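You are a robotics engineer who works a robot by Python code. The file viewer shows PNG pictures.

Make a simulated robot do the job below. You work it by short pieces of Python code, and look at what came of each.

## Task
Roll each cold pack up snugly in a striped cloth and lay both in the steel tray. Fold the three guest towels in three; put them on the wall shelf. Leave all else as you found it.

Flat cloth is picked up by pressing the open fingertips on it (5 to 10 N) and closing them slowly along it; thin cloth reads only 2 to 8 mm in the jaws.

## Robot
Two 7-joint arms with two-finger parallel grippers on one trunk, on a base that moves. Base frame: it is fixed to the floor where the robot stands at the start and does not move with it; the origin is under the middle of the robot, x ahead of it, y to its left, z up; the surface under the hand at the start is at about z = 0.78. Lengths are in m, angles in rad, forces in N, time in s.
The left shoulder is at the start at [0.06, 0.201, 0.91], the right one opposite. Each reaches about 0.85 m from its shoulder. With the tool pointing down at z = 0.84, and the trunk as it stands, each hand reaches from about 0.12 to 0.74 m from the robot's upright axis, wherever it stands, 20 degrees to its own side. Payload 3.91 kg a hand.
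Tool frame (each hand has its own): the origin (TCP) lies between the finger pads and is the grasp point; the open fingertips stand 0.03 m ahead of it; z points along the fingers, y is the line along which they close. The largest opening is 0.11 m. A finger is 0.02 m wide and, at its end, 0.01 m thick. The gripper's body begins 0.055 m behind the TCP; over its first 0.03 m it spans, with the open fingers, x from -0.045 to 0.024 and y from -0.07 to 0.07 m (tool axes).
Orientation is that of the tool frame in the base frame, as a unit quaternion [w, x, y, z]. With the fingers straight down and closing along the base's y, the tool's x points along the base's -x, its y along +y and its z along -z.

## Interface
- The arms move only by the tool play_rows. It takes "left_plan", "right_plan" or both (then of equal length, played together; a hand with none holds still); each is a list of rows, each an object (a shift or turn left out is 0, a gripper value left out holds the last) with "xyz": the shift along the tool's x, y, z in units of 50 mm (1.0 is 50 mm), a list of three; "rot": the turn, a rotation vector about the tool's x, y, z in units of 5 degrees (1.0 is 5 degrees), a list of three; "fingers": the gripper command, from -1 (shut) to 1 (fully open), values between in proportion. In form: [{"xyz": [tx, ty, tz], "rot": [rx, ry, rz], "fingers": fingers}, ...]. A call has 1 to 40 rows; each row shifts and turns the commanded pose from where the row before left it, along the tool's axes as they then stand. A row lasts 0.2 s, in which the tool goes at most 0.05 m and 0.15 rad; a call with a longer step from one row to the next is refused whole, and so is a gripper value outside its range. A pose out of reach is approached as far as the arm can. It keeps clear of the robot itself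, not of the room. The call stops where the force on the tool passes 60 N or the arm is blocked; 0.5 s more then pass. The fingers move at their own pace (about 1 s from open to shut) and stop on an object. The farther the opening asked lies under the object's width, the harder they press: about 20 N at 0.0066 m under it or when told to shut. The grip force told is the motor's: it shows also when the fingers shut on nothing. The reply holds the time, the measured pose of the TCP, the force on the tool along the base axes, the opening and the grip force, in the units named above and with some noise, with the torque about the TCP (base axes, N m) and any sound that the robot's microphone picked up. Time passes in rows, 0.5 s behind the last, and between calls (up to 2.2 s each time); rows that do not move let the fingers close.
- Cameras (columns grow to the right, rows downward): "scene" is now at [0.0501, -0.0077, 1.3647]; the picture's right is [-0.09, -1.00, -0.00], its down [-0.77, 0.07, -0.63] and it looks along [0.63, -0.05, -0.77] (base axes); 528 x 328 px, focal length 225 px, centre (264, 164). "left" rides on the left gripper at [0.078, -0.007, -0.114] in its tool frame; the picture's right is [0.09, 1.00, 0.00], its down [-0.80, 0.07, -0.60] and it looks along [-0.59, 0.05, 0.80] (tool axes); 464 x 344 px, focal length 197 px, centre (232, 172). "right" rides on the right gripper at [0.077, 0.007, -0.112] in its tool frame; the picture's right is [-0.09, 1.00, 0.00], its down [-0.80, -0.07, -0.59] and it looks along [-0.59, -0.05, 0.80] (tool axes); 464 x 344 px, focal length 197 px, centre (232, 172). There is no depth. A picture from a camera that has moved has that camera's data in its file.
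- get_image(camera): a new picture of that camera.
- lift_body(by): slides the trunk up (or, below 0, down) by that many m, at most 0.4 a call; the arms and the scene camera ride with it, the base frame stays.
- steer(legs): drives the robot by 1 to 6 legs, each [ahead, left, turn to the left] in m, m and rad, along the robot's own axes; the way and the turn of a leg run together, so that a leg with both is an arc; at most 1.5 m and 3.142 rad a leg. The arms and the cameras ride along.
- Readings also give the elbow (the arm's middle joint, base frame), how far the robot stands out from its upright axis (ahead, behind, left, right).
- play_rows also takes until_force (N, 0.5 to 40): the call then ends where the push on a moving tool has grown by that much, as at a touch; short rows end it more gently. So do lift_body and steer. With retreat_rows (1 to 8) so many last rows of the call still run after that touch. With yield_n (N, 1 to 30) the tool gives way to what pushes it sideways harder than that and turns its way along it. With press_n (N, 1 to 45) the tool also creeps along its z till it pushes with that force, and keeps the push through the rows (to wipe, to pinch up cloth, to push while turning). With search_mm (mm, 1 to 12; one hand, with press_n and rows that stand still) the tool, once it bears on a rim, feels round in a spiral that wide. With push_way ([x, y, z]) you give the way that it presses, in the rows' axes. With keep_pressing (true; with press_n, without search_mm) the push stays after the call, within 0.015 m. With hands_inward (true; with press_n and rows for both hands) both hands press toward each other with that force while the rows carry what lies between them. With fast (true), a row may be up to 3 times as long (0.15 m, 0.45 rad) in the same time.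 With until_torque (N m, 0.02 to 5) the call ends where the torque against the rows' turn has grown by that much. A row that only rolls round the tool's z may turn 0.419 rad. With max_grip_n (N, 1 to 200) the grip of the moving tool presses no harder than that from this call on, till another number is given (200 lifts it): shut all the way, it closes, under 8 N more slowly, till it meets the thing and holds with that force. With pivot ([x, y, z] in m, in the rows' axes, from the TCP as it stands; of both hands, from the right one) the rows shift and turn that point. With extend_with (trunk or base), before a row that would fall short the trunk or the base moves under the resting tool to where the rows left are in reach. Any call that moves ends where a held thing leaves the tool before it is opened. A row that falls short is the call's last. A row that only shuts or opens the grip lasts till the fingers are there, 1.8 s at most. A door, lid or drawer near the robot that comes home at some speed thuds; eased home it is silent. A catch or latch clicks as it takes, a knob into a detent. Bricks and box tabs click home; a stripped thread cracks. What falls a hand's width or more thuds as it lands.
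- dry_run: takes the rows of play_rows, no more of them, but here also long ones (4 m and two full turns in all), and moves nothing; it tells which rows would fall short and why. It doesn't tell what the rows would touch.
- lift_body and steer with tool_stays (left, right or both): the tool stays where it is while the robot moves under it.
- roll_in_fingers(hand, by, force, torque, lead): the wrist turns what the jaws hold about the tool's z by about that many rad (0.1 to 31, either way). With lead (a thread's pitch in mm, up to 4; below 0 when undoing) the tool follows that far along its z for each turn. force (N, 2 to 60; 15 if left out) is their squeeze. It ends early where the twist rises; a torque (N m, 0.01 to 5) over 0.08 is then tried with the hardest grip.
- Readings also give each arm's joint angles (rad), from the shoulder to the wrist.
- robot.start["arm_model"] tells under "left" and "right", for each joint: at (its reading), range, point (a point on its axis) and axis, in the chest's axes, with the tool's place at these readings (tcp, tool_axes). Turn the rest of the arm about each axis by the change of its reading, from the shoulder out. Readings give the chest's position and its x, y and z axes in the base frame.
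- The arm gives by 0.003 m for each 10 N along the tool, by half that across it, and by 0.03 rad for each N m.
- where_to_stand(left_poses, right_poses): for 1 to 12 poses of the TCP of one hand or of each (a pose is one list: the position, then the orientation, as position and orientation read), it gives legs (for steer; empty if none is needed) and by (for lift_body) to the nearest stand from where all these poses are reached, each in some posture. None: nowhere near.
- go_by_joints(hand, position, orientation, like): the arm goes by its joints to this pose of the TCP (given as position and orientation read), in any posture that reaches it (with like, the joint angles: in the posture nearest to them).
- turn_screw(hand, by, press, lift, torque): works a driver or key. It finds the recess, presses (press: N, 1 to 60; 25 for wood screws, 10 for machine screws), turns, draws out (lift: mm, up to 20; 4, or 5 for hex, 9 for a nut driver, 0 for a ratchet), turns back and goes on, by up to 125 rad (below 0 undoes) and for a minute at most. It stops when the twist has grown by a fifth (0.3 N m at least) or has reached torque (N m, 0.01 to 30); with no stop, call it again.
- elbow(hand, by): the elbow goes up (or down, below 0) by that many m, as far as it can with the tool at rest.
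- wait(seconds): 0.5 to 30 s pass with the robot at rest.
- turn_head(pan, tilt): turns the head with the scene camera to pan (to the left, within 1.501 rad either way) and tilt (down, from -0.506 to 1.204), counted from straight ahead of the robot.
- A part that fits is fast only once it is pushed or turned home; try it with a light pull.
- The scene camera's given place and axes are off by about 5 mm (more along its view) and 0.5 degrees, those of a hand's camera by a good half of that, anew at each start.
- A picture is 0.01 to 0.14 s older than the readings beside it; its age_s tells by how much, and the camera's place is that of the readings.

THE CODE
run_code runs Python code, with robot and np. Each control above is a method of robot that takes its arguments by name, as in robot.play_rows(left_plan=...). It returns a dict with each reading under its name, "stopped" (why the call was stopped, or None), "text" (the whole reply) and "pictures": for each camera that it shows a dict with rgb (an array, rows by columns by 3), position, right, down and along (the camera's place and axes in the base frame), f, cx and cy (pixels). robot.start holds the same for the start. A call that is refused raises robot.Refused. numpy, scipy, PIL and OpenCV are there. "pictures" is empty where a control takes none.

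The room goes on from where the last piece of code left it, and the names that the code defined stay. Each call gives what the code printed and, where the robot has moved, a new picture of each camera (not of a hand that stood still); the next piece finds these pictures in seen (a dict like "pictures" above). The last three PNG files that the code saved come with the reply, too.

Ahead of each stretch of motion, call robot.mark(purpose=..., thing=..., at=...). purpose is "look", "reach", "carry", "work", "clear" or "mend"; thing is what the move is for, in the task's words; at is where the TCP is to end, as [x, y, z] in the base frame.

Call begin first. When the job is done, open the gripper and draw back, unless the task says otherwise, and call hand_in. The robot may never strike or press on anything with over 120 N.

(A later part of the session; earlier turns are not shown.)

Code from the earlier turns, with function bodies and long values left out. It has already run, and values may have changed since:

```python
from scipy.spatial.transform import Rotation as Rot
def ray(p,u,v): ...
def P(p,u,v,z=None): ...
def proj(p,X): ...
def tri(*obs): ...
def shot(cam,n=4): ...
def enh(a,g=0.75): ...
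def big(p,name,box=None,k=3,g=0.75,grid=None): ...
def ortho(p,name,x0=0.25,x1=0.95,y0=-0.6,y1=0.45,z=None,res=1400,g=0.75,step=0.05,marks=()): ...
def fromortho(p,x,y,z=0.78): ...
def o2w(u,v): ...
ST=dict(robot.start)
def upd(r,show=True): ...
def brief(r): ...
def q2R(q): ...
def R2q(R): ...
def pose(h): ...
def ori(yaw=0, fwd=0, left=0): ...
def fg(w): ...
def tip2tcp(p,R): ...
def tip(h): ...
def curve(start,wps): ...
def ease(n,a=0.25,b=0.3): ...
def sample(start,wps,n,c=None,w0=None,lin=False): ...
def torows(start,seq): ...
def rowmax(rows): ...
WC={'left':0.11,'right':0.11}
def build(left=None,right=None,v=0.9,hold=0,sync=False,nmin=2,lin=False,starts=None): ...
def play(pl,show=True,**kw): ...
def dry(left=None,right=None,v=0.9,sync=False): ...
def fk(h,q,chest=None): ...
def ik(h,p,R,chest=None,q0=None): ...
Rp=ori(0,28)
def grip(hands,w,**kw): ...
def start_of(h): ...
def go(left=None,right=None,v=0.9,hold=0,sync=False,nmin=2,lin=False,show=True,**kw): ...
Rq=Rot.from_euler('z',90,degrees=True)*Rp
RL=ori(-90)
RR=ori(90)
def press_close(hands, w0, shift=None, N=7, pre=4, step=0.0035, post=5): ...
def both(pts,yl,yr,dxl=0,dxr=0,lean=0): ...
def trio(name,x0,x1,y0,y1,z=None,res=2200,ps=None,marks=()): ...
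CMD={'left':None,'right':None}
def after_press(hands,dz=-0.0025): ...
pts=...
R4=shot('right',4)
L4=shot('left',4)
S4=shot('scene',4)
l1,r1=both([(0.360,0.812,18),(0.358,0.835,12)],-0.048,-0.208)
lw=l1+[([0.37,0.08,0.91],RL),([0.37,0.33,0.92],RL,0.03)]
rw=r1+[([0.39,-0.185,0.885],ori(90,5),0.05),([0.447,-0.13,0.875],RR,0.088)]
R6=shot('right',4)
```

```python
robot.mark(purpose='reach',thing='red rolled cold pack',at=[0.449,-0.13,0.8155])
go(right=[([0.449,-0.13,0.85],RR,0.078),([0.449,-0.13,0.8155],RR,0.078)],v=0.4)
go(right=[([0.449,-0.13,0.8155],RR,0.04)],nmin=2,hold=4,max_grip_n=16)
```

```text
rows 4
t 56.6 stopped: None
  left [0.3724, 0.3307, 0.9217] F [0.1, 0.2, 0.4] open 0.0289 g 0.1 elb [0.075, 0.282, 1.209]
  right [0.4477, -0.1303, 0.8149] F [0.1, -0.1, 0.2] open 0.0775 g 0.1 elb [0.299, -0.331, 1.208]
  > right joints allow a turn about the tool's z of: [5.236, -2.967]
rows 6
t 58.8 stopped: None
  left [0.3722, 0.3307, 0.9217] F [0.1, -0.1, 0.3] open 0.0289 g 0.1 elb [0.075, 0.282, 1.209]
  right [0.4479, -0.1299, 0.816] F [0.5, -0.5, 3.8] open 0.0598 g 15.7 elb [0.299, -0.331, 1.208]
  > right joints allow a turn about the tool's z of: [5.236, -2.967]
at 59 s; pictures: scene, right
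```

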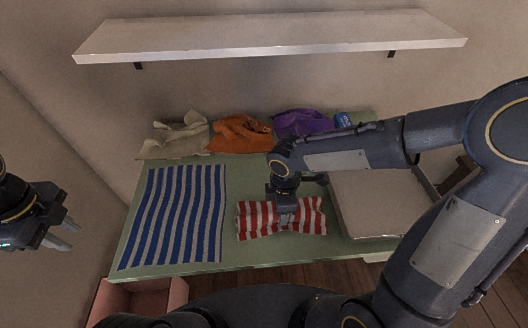

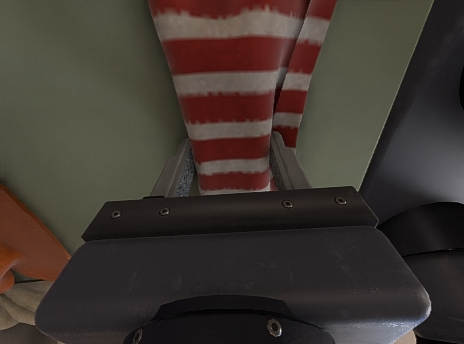

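```python
rw=[([0.452,-0.135,0.89],RR),([0.50,-0.27,0.925],RR),([0.56,-0.405,0.915],RR),([0.597,-0.433,0.888],RR)]
dry(right=rw)
robot.mark(purpose='carry',thing='red rolled cold pack',at=[0.55,-0.433,0.82])
go(right=rw,v=0.75,hold=2)
R6=shot('right',4);S6=shot('scene',8)
big(S6,'a.png',(300,120,460,240),8,g=0.6,grid=20)
big(R6,'b.png',(40,0,430,220),3.5,g=0.6)
```

```text
dry 15 every row is in reach
rows 21
t 63.3 stopped: None
  left [0.3723, 0.3299, 0.9217] F [0.3, 0.1, 0.4] open 0.0289 g 0.0 elb [0.074, 0.282, 1.209]
  right [0.5969, -0.4335, 0.8861] F [-0.1, -0.1, -2.3] open 0.0594 g 14.7 elb [0.298, -0.403, 1.179]
  > right joints allow a turn about the tool's z of: [5.585, -1.396]
at 63 s; pictures: scene, right, a.png, b.png
```

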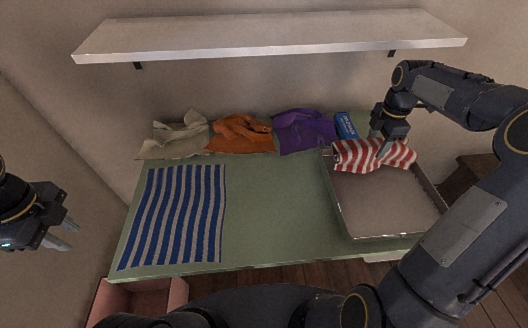

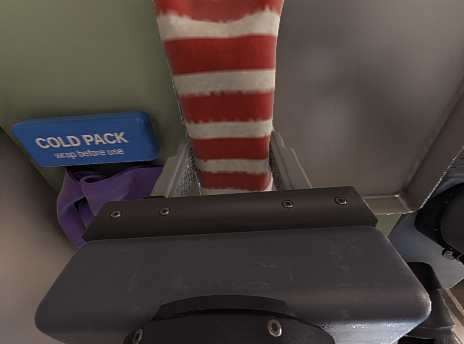

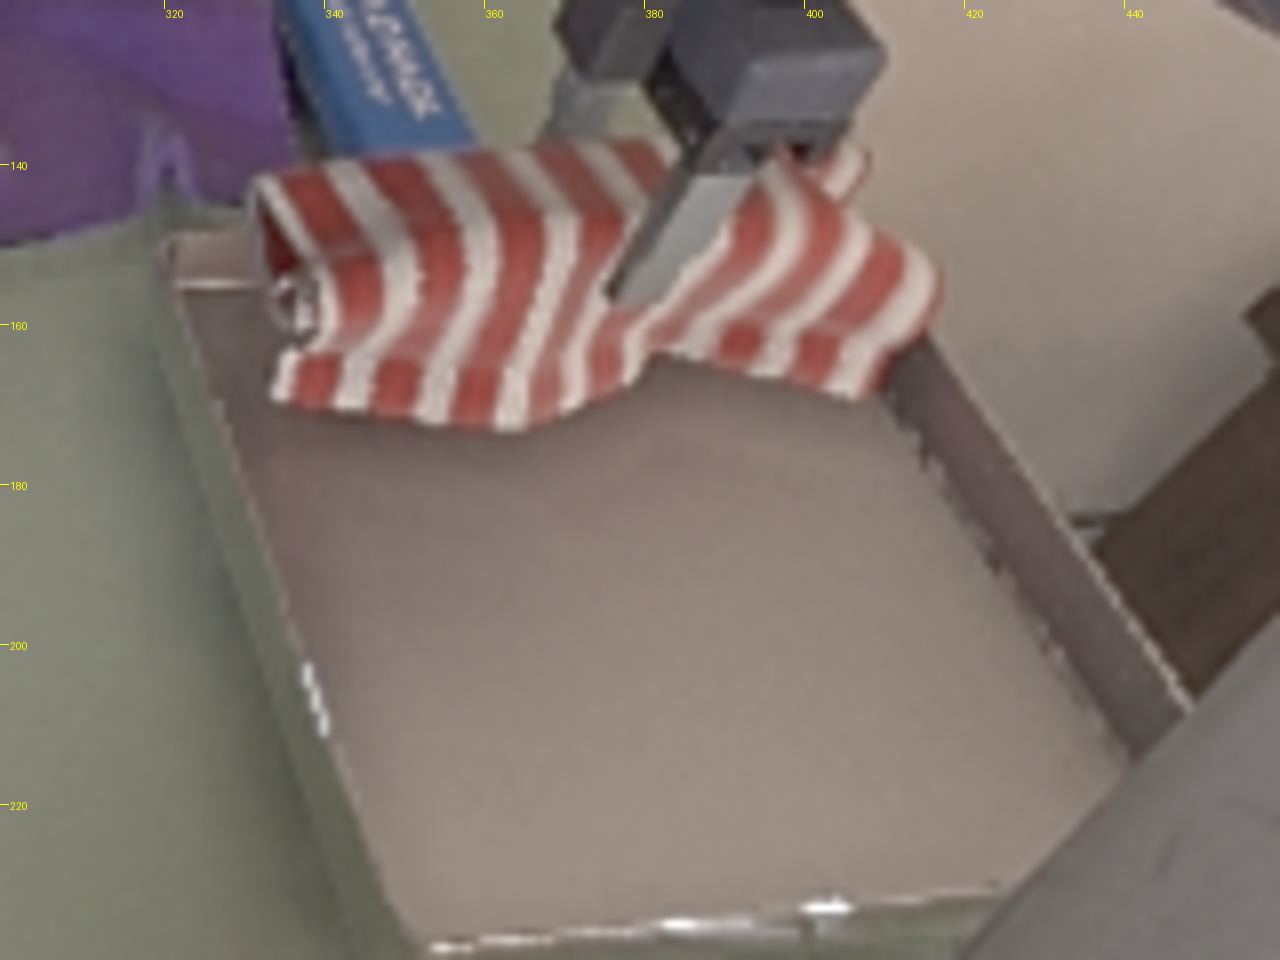

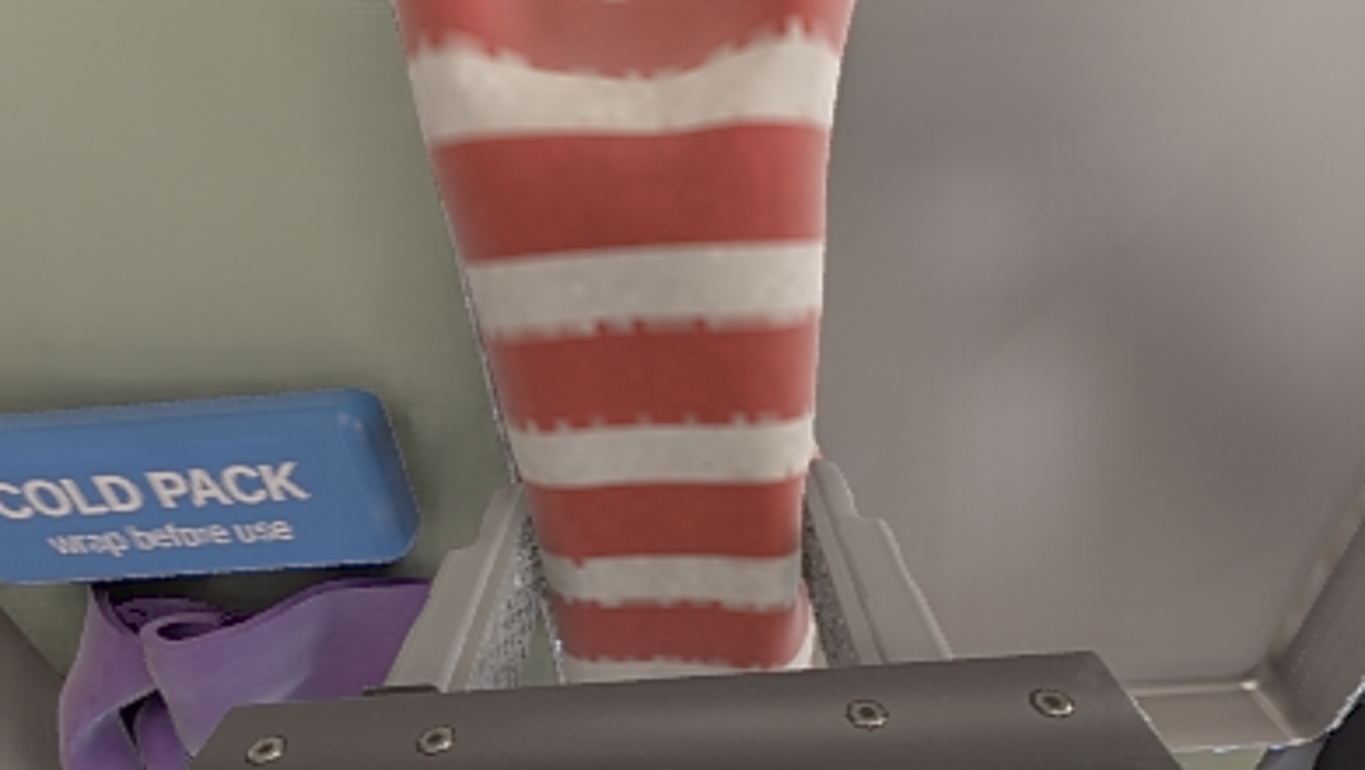

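```python
rw=[([0.599,-0.433,0.866],RR),([0.590,-0.433,0.847],RR),([0.572,-0.433,0.832],RR),([0.552,-0.433,0.8255],RR),([0.545,-0.433,0.8205],RR)]
robot.mark(purpose='carry',thing='red rolled cold pack',at=[0.545,-0.433,0.8205])
go(right=rw,v=0.22,hold=2)
R6=shot('right',4);S6=shot('scene',8)
big(S6,'a.png',(300,120,460,240),8,g=0.6,grid=20)
```

```text
rows 14
t 66.2 stopped: None
  left [0.3722, 0.3303, 0.9213] F [0.0, 0.4, 0.5] open 0.0289 g 0.0 elb [0.075, 0.282, 1.209]
  right [0.5462, -0.4329, 0.8222] F [1.9, -0.7, 7.3] open 0.0594 g 14.5 elb [0.278, -0.408, 1.185]
  > right joints allow a turn about the tool's z of: [5.76, -1.396]
at 66 s; pictures: scene, right, a.png
```

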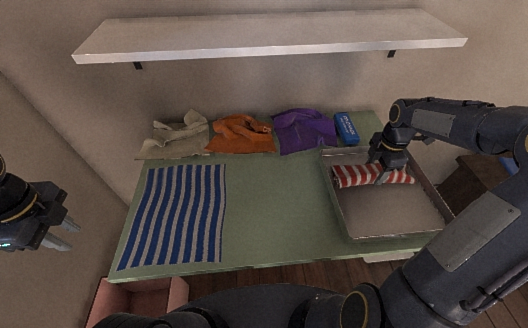

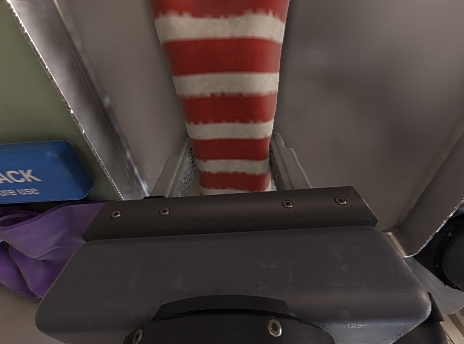

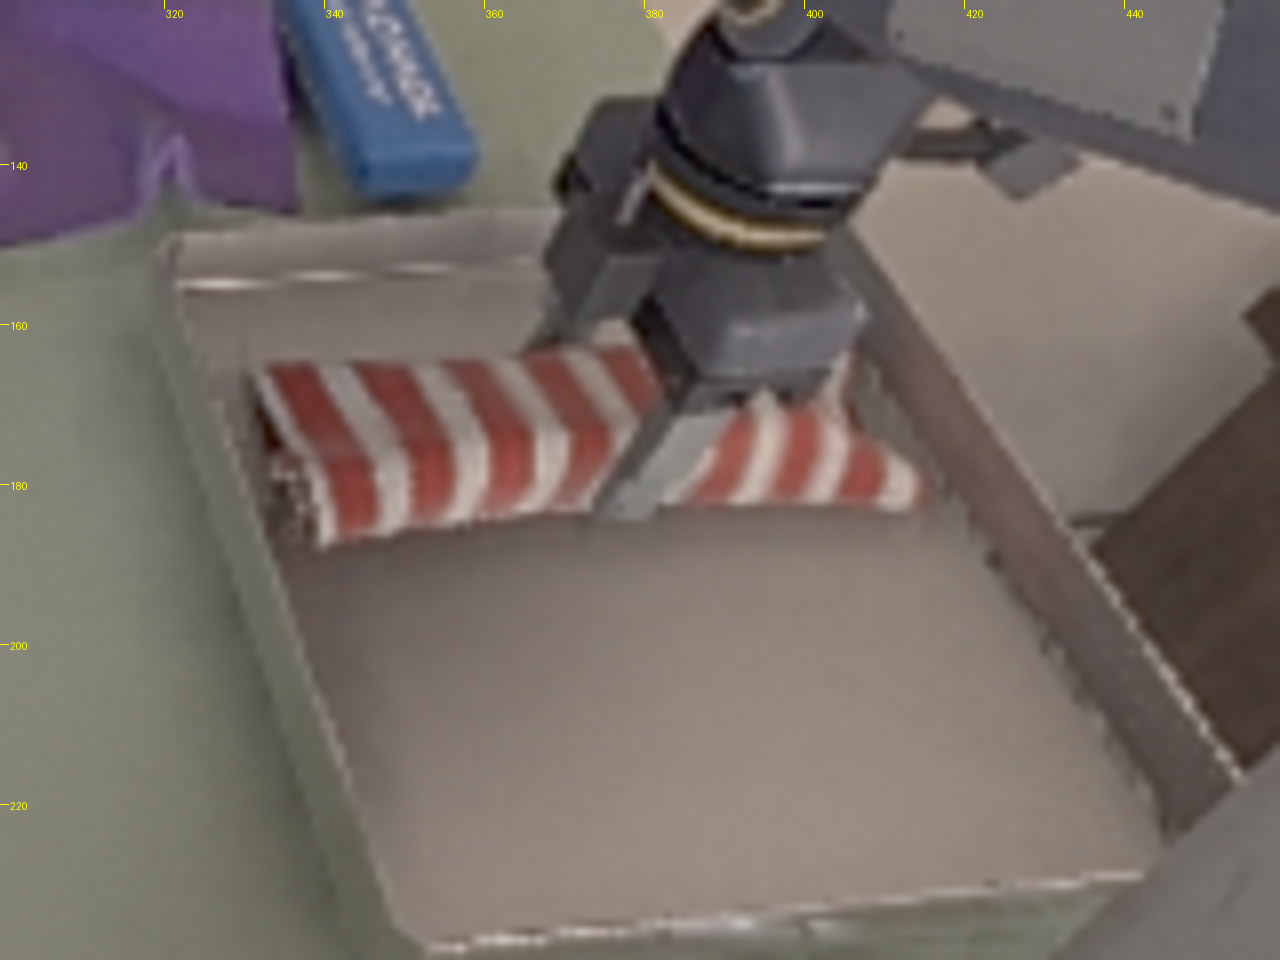

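```python
robot.mark(purpose='clear',thing='red rolled cold pack',at=[0.546,-0.433,0.87])
go(right=[([0.5455,-0.433,0.8225],RR,0.08)],nmin=2,hold=1,show=False,max_grip_n=200)
rw=[([0.546,-0.433,0.862],RR,0.08),([0.585,-0.43,0.882],ori(55,12),0.075),([0.66,-0.425,0.872],ori(10,25),0.07),([0.70,-0.424,0.858],Rp,0.068)]
dry(right=rw)
robot.mark(purpose='reach',thing='blue cold pack',at=[0.70,-0.424,0.858])
go(right=rw)
R2b=shot('right',4);S2b=shot('scene',6)
big(R2b,'a.png',(100,0,420,220),4,g=0.6,grid=20)
ortho(R2b,'b.png',x0=0.64,x1=0.88,y0=-0.52,y1=-0.28,z=0.803,res=3500,step=0.02,g=0.6)
big(S2b,'c.png',(300,100,460,240),7,g=0.6,grid=20)
```

```text
dry 17 every row is in reach
rows 17
t 71.0 stopped: None
  left [0.3722, 0.3301, 0.9215] F [0.2, 0.1, 0.4] open 0.0289 g 0.1 elb [0.074, 0.282, 1.209]
  right [0.6997, -0.4238, 0.8558] F [-0.3, -0.1, -0.6] open 0.0678 g 0.1 elb [0.324, -0.385, 1.174]
  > right joints allow a turn about the tool's z of: [4.014, -3.142]
at 71 s; pictures: scene, right, a.png, b.png, c.png
```

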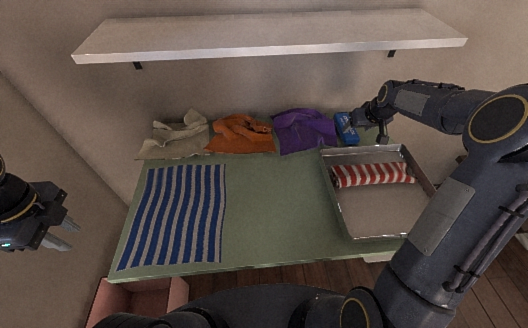

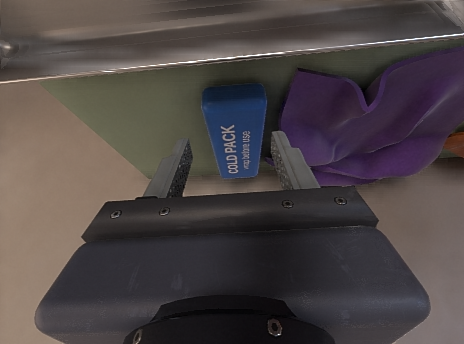

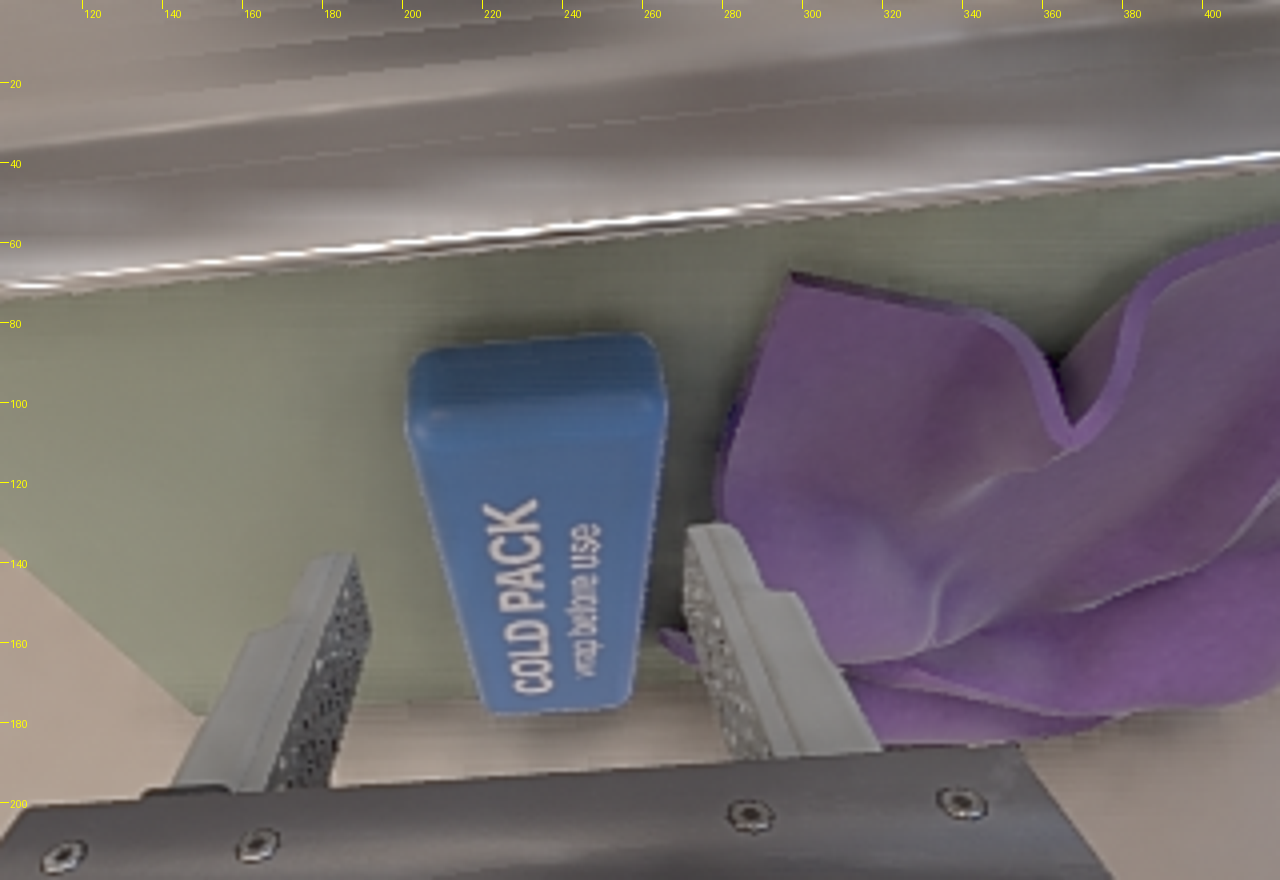

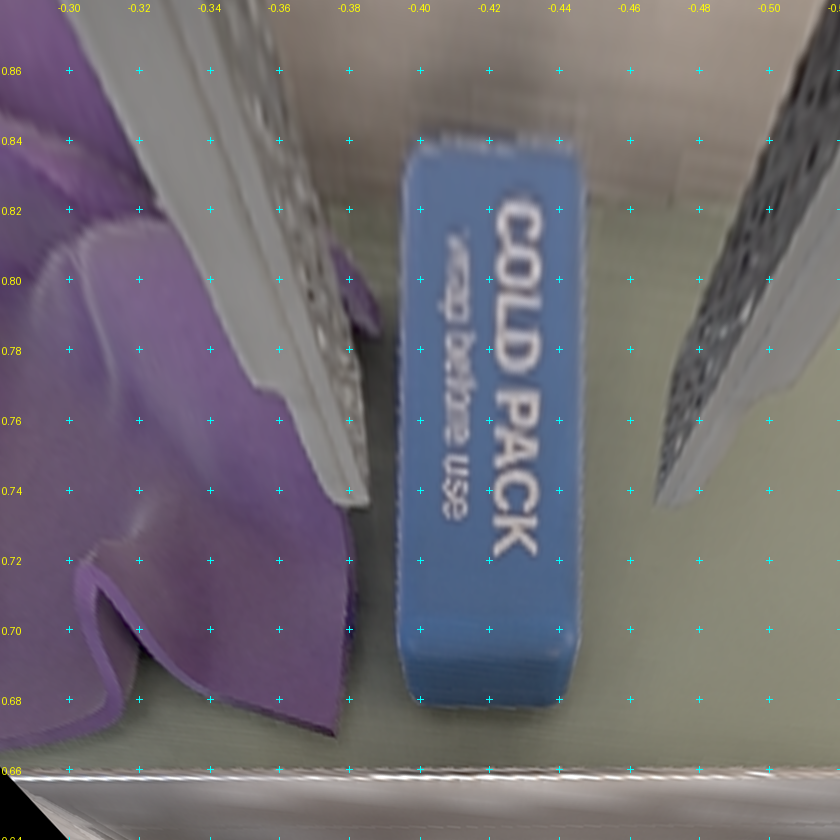

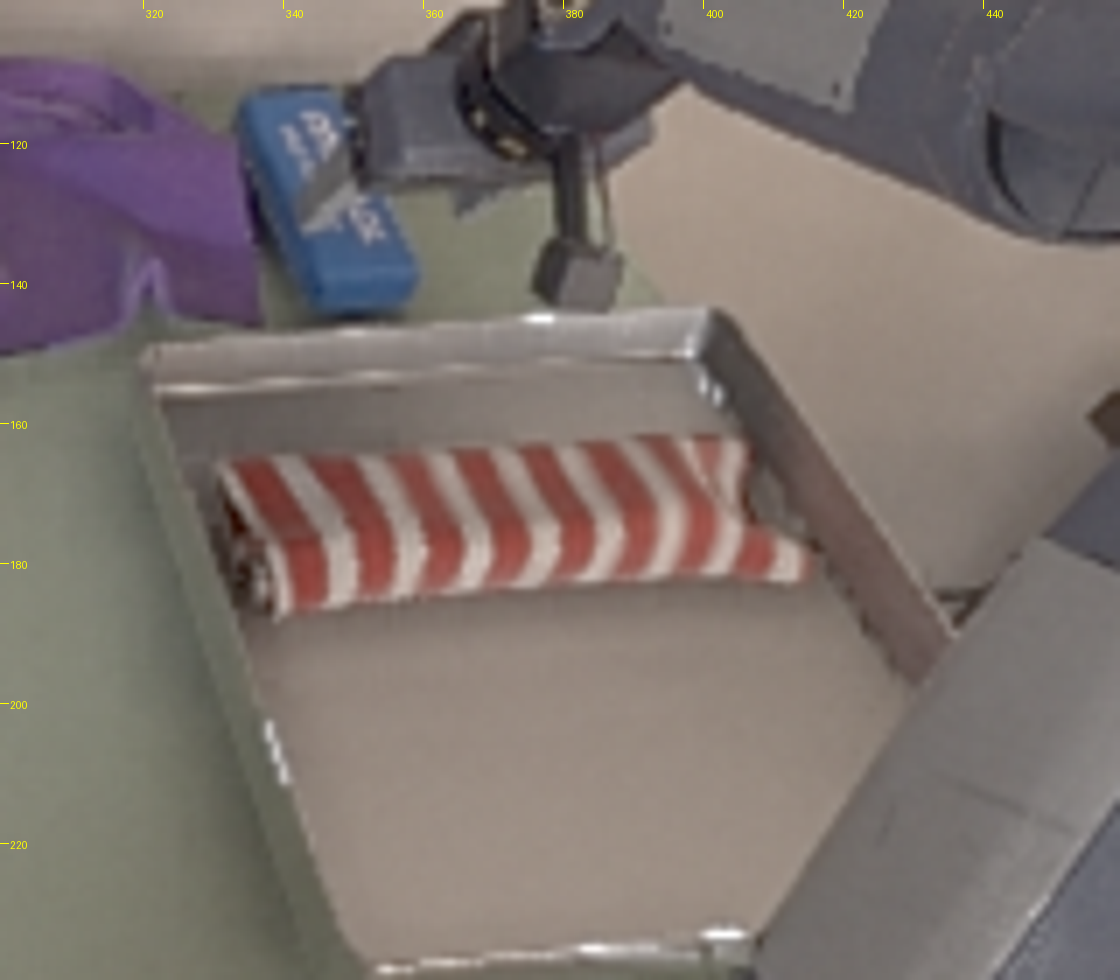

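```python
g=np.array([0.748,-0.4215,0.8135])
robot.mark(purpose='reach',thing='blue cold pack',at=list(g))
go(right=[(g+[-0.025,0,0.018],Rp,0.066),(g,Rp,0.066)],v=0.4)
if abs(ST['right_contact_force'][2])<5:
    go(right=[(g,Rp,0.04)],nmin=1,hold=4,max_grip_n=14)
R3b=shot('right',4);big(R3b,'a.png',(100,0,420,220),4,g=0.6,grid=20)
```

```text
rows 5
t 72.5 stopped: None
  left [0.3722, 0.3302, 0.9215] F [0.4, 0.4, 0.4] open 0.0289 g 0.1 elb [0.074, 0.282, 1.209]
  right [0.7483, -0.4206, 0.8113] F [0.8, -0.3, 0.4] open 0.0648 g 0.2 elb [0.376, -0.384, 1.135]
  > right joints allow a turn about the tool's z of: [3.84, -3.142]
rows 5
t 74.2 stopped: None
  left [0.3723, 0.3302, 0.9215] F [0.3, 0.1, 0.2] open 0.0289 g 0.0 elb [0.074, 0.282, 1.209]
  right [0.748, -0.4211, 0.8113] F [1.0, -1.1, 2.1] open 0.0569 g 12.7 elb [0.375, -0.384, 1.135]
  > right joints allow a turn about the tool's z of: [3.84, -3.142]
at 74 s; pictures: scene, right, a.png
```

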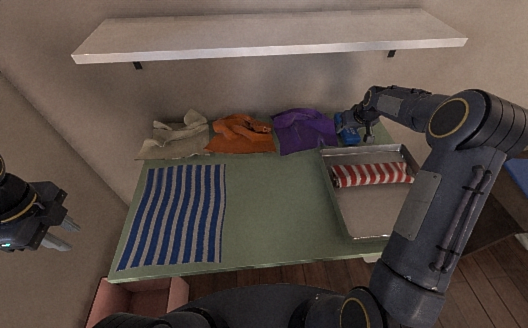

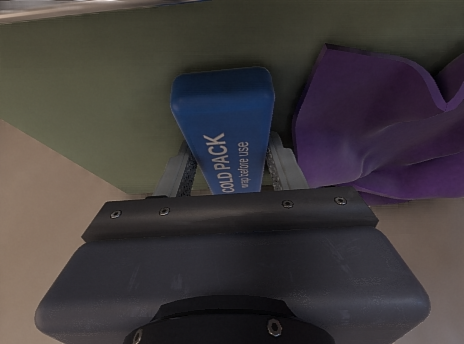

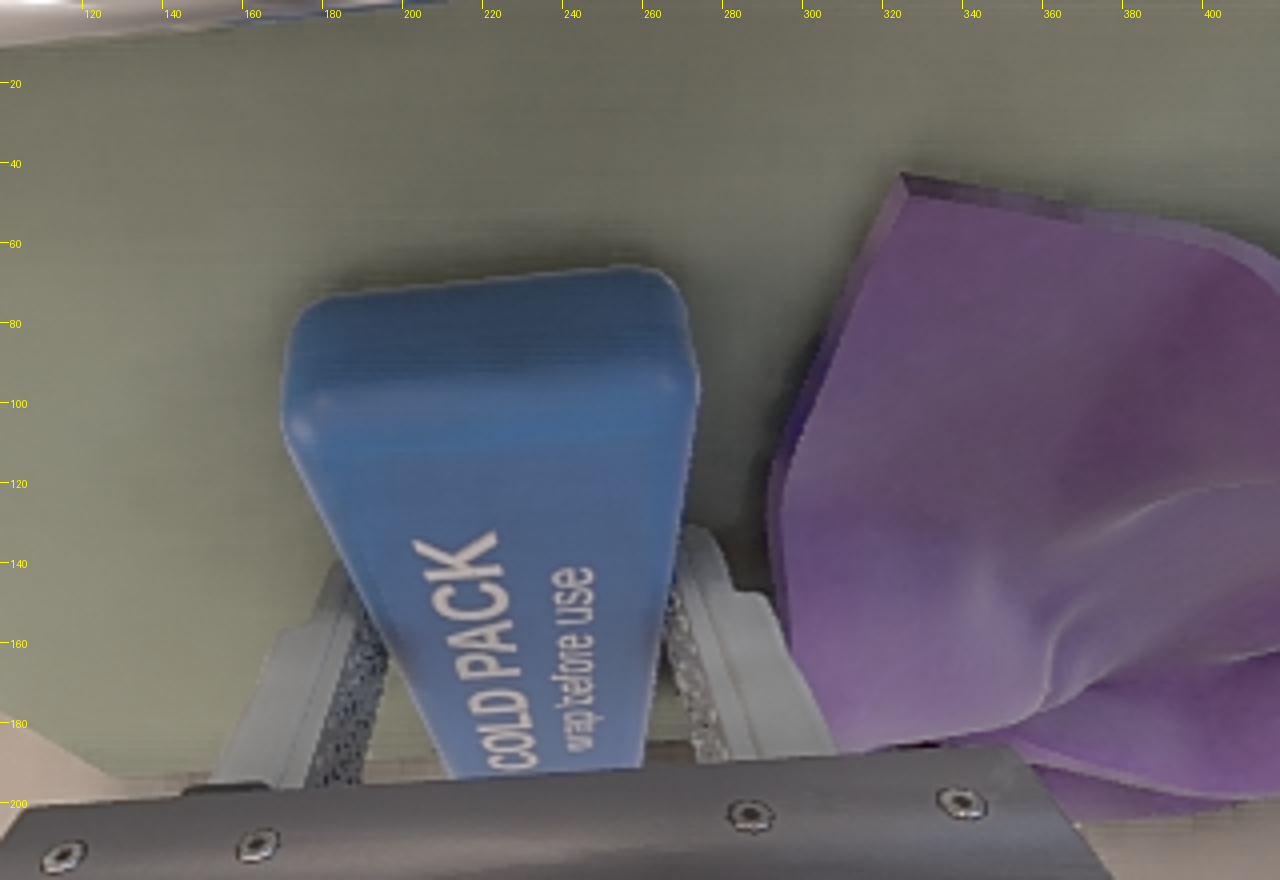

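```python
def start_of(h):
    m=pose(h); c=CMD.get(h)
    if c is not None and np.linalg.norm(c[0]-m[0])<0.008 and ST[h+'_contact_force'][2]>3: return c
    return m
Z=lambda a: Rot.from_euler('z',a,degrees=True)
rw=[([0.742,-0.422,0.85],Rp),([0.66,-0.37,0.89],Z(15)*Rp),([0.52,-0.10,0.89],Z(60)*Rp),([0.462,0.115,0.85],Z(88)*Rp),([0.459,0.137,0.828],Rq),([0.459,0.137,0.8128],Rq)]
dry(right=rw)
robot.mark(purpose='carry',thing='blue cold pack',at=[0.459,0.137,0.813])
go(right=rw[:-1],show=False)
go(right=rw[-1:],v=0.2,hold=1)
R6=shot('right',4);L6=shot('left',4);S6=shot('scene',6)
trio('a.png',0.30,0.68,0.0,0.32,res=1900,marks=[tip('left'),tip('right')])
```

```text
dry 22 every row is in reach
rows 3
t 80.8 stopped: None
  left [0.372, 0.3311, 0.9213] F [0.4, 0.3, 0.5] open 0.0289 g 0.1 elb [0.074, 0.282, 1.209]
  right [0.458, 0.1372, 0.8125] F [-0.4, 0.1, -2.7] open 0.0569 g 12.2 elb [0.383, -0.213, 1.162]
  > right joints allow a turn about the tool's z of: [4.538, -3.142]
at 81 s; pictures: scene, right, a.png
```

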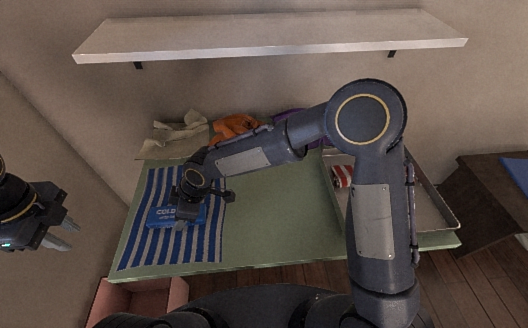

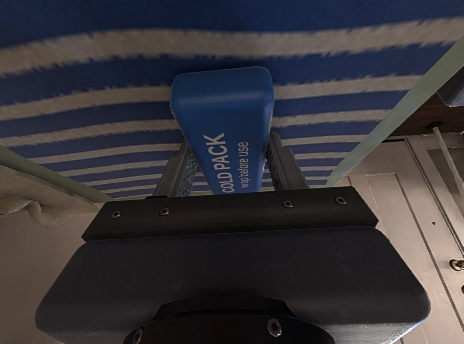

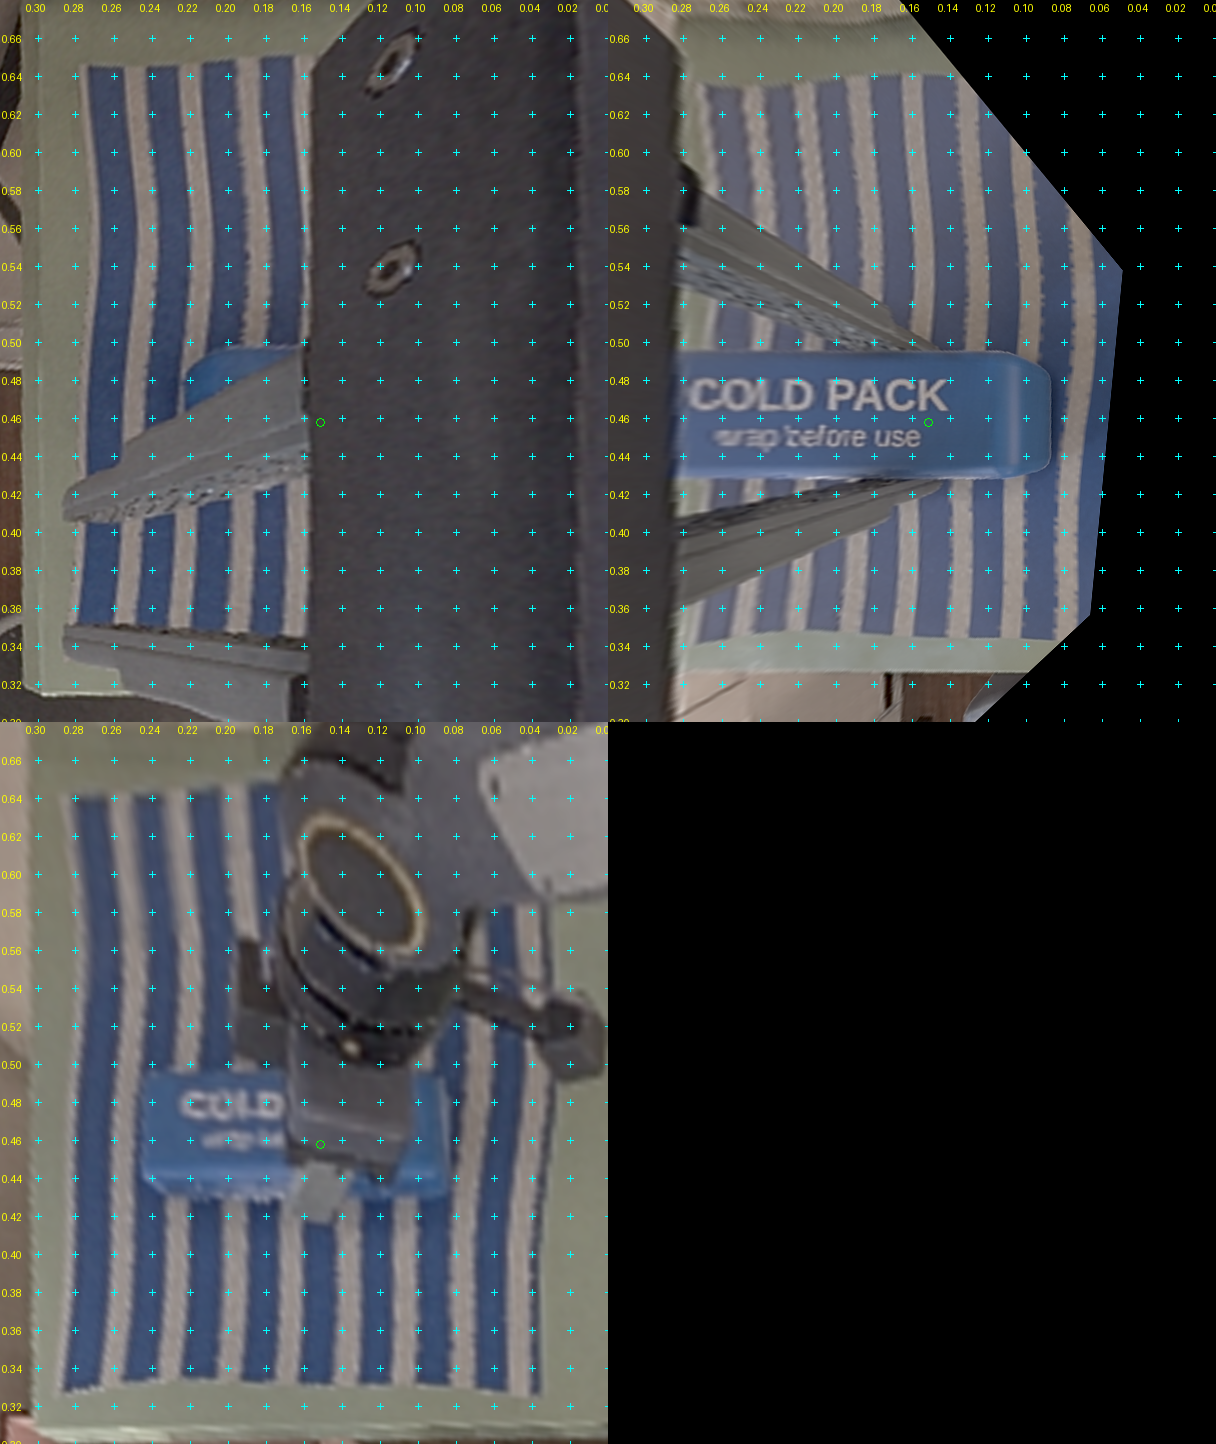

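```python
robot.mark(purpose='clear',thing='blue cold pack',at=[0.458,0.137,0.812])
go(right=[([0.458,0.137,0.8121],Rq,0.076)],nmin=1,hold=2,show=False,max_grip_n=200)
rw=[([0.458,0.124,0.855],ori(90,0,22),0.076),([0.405,0.09,0.865],ori(90,0,8),0.05),([0.358,0.077,0.826],RR,0.031)]
lw=[([0.362,0.26,0.875],RL,0.031),([0.359,0.237,0.826],RL,0.031)]
dry(lw,rw)
robot.mark(purpose='reach',thing='blue striped cloth',at=[0.358,0.077,0.826])
go(lw,rw,v=0.7)
R6=shot('right',4);L6=shot('left',4);S6=shot('scene',4)
trio('a.png',0.30,0.52,0.0,0.32,res=2200,marks=[tip('left'),tip('right')])
```

```text
dry 6 every row is in reach
rows 7
t 83.5 stopped: None
  left [0.3583, 0.2371, 0.8259] F [0.0, 0.3, 0.0] open 0.0289 g 0.1 elb [0.111, 0.278, 1.219]
  right [0.3573, 0.0773, 0.8253] F [0.1, 0.1, -0.3] open 0.0306 g 0.0 elb [0.314, -0.181, 1.203]
  > left joints allow a turn about the tool's z of: [2.443, -4.538]
  > right joints allow a turn about the tool's z of: [3.84, -3.316]
at 83 s; pictures: scene, right, left, a.png
```

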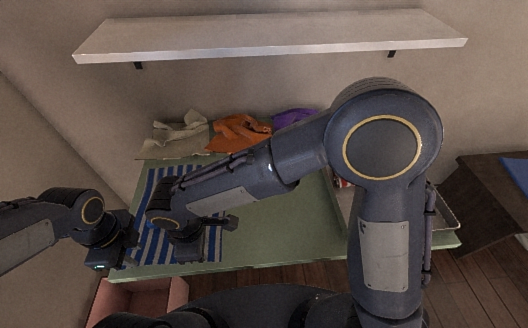

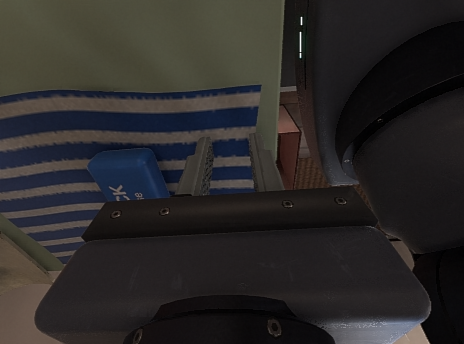

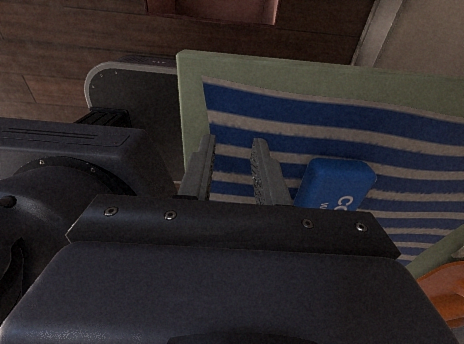

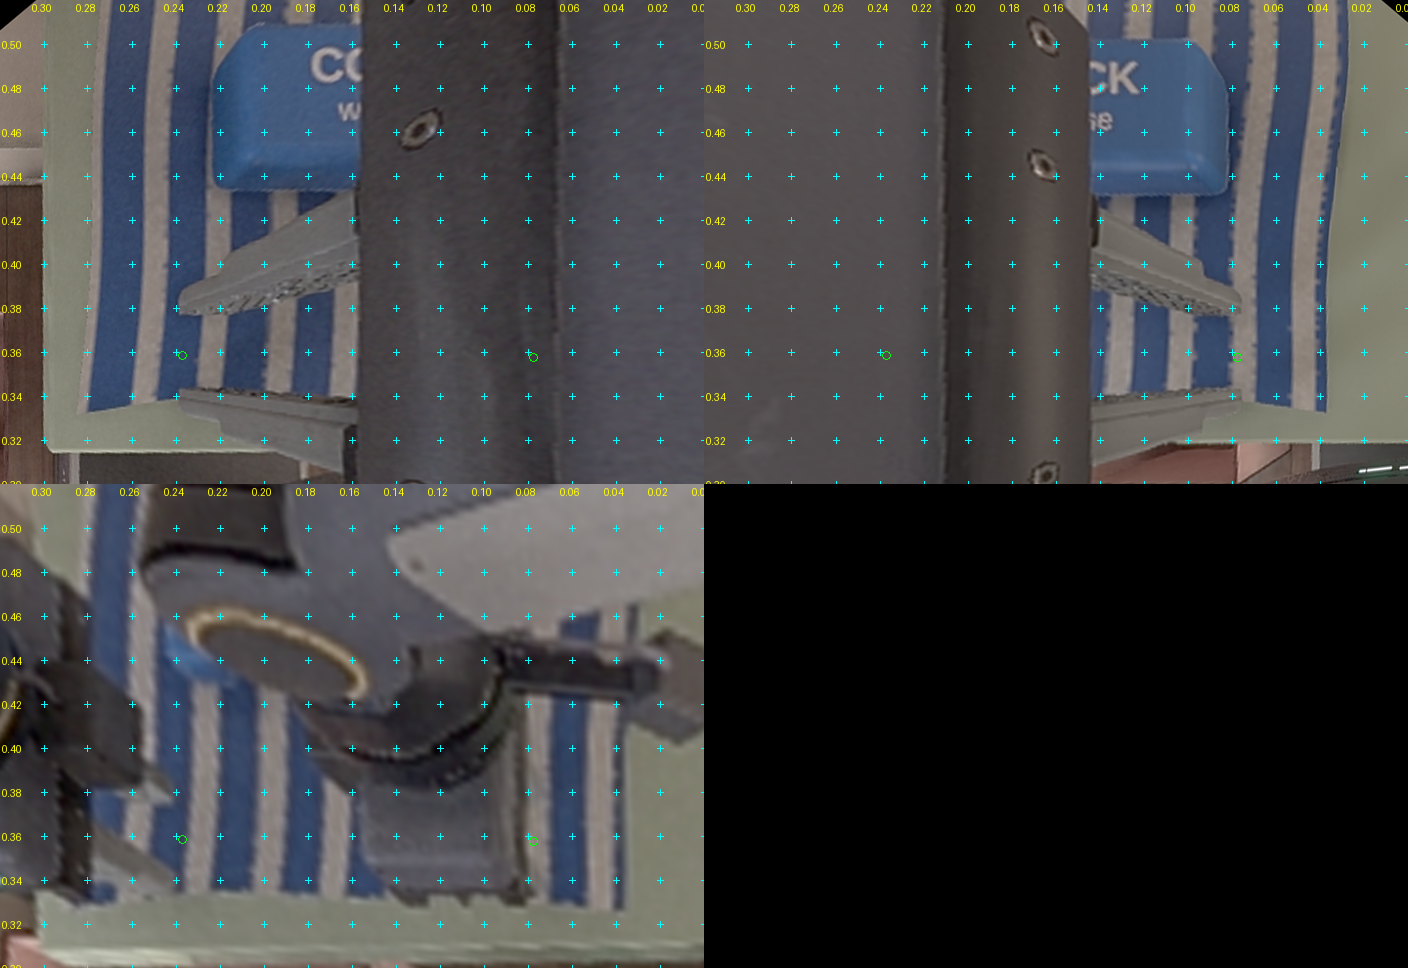

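```python
robot.mark(purpose='reach',thing='blue striped cloth',at=[0.362,0.077,0.811])
go([([0.362,0.237,0.812],RL,0.034)],[([0.3615,0.077,0.8115],RR,0.034)],v=0.25,show=False)
robot.mark(purpose='work',thing='blue striped cloth',at=[0.372,0.077,0.811])
press_close(['left','right'],0.034,{'left':[0.010,0,0],'right':[0.010,0,0]},pre=4,post=5)
after_press(['left','right'])
R4=shot('right',2);L4=shot('left',2)
big(R4,'a.png',(130,60,330,200),4,g=0.6);big(L4,'b.png',(130,60,330,200),4,g=0.6)
```

```text
rows 17
t 88.4 stopped: None
  left [0.372, 0.2366, 0.8114] F [-1.8, 0.9, 8.8] open 0.002 g 19.6 elb [0.142, 0.272, 1.225]
  right [0.37, 0.0767, 0.8111] F [-1.4, -0.2, 6.3] open 0.0019 g 20.4 elb [0.325, -0.176, 1.196]
  > left joints allow a turn about the tool's z of: [1.571, -4.363]
  > right joints allow a turn about the tool's z of: [3.84, -3.316]
at 88 s; pictures: scene, right, left, a.png, b.png
```

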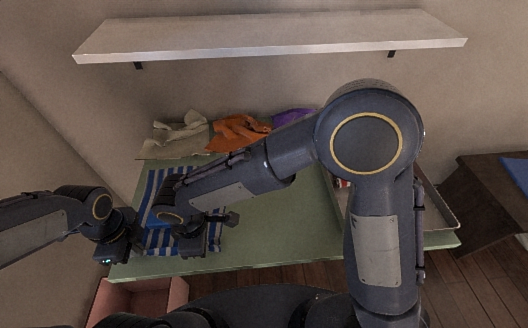

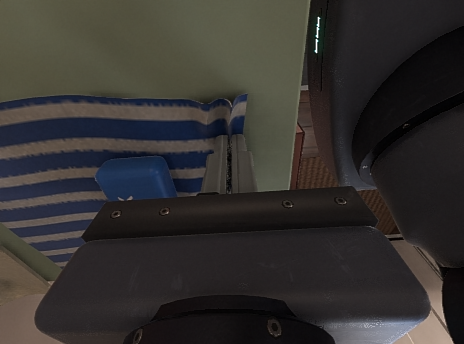

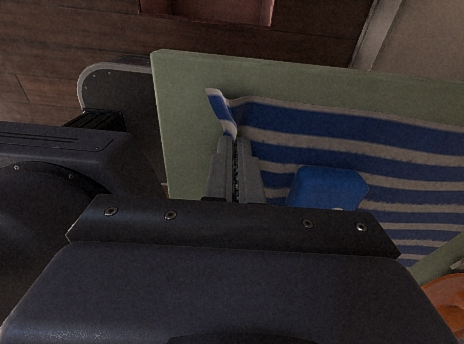

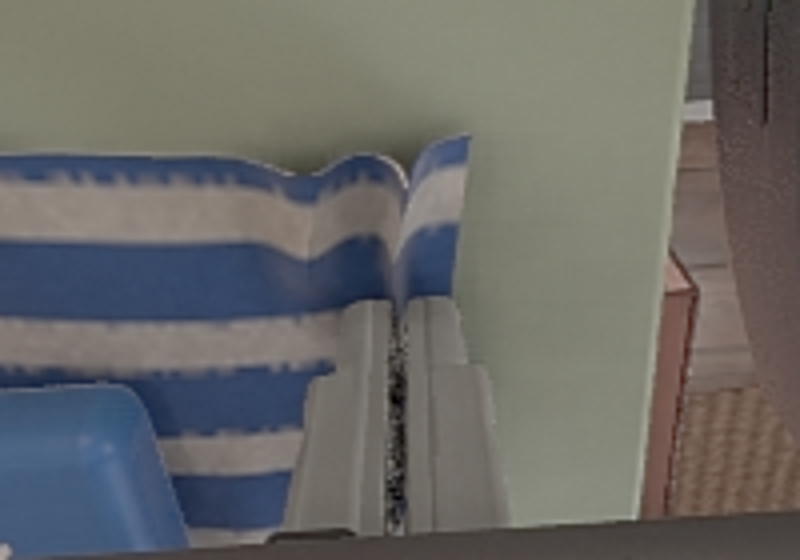

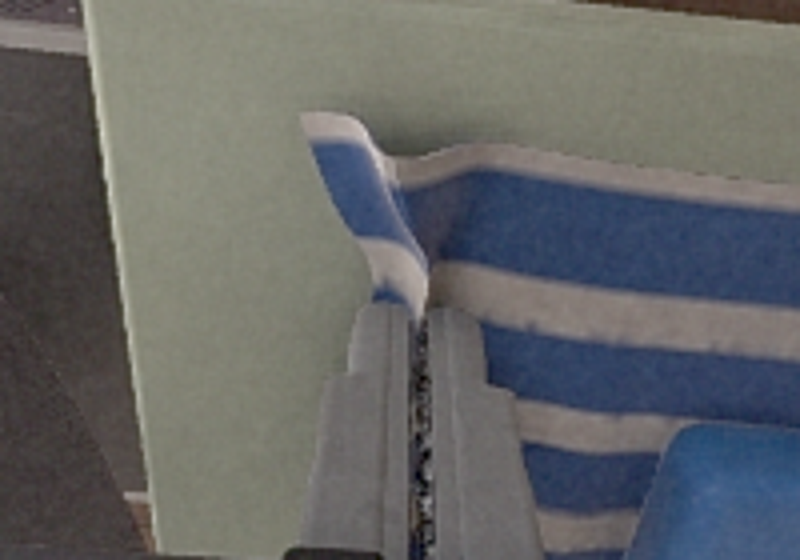

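```python
pts=[(0.375,0.802,-4),(0.395,0.830,-14),(0.43,0.845,-26),(0.457,0.836,-35),(0.470,0.821,-40)]
lw,rw=both(pts,0.2367,0.0768,0.0005,-0.0005)
dry(lw,rw,sync=True)
robot.mark(purpose='work',thing='blue striped cloth',at=list(rw[-1][0]))
go(lw,rw,v=0.6,sync=True)
if ST['left_opening']>0.001 and ST['right_opening']>0.001:
    robot.mark(purpose='clear',thing='blue striped cloth',at=[0.52,0.077,0.86])
    lw,rw=both([(0.471,0.8255,-40,0.018)],0.2367,0.0768)
    go(lw,rw,nmin=2,hold=1,show=False)
    lw,rw=both([(0.492,0.832,-38),(0.55,0.83,-20,0.03),(0.619,0.797,0,0.034)],0.237,0.077,0.003,0)
    robot.mark(purpose='reach',thing='blue striped cloth',at=list(rw[-1][0]))
    go(lw,rw,v=0.7,sync=True)
R6=shot('right',4);L6=shot('left',4);S6=shot('scene',6)
trio('a.png',0.38,0.68,0.0,0.32,res=2200,marks=[tip('left'),tip('right')])
```

```text
dry 7 every row is in reach
rows 11
t 91.1 stopped: None
  left [0.4895, 0.2358, 0.8448] F [-0.4, 0.2, -0.8] open 0.002 g 20.1 elb [0.358, 0.218, 1.177]
  right [0.4894, 0.0768, 0.8442] F [-0.1, -0.5, 0.0] open 0.0019 g 19.8 elb [0.44, -0.168, 1.082]
  > left joints allow a turn about the tool's z of: [1.571, -5.236]
  > right joints allow a turn about the tool's z of: [4.189, -2.793]
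rows 9
t 94.6 stopped: None
  left [0.6215, 0.2379, 0.8262] F [0.4, 0.0, 0.6] open 0.0335 g 0.1 elb [0.347, 0.224, 1.184]
  right [0.6194, 0.0761, 0.8276] F [-0.3, -0.4, -0.4] open 0.0339 g 0.0 elb [0.419, -0.154, 1.107]
  > left joints allow a turn about the tool's z of: [1.571, -5.411]
  > right joints allow a turn about the tool's z of: [4.189, -2.443]
at 95 s; pictures: scene, right, left, a.png
```

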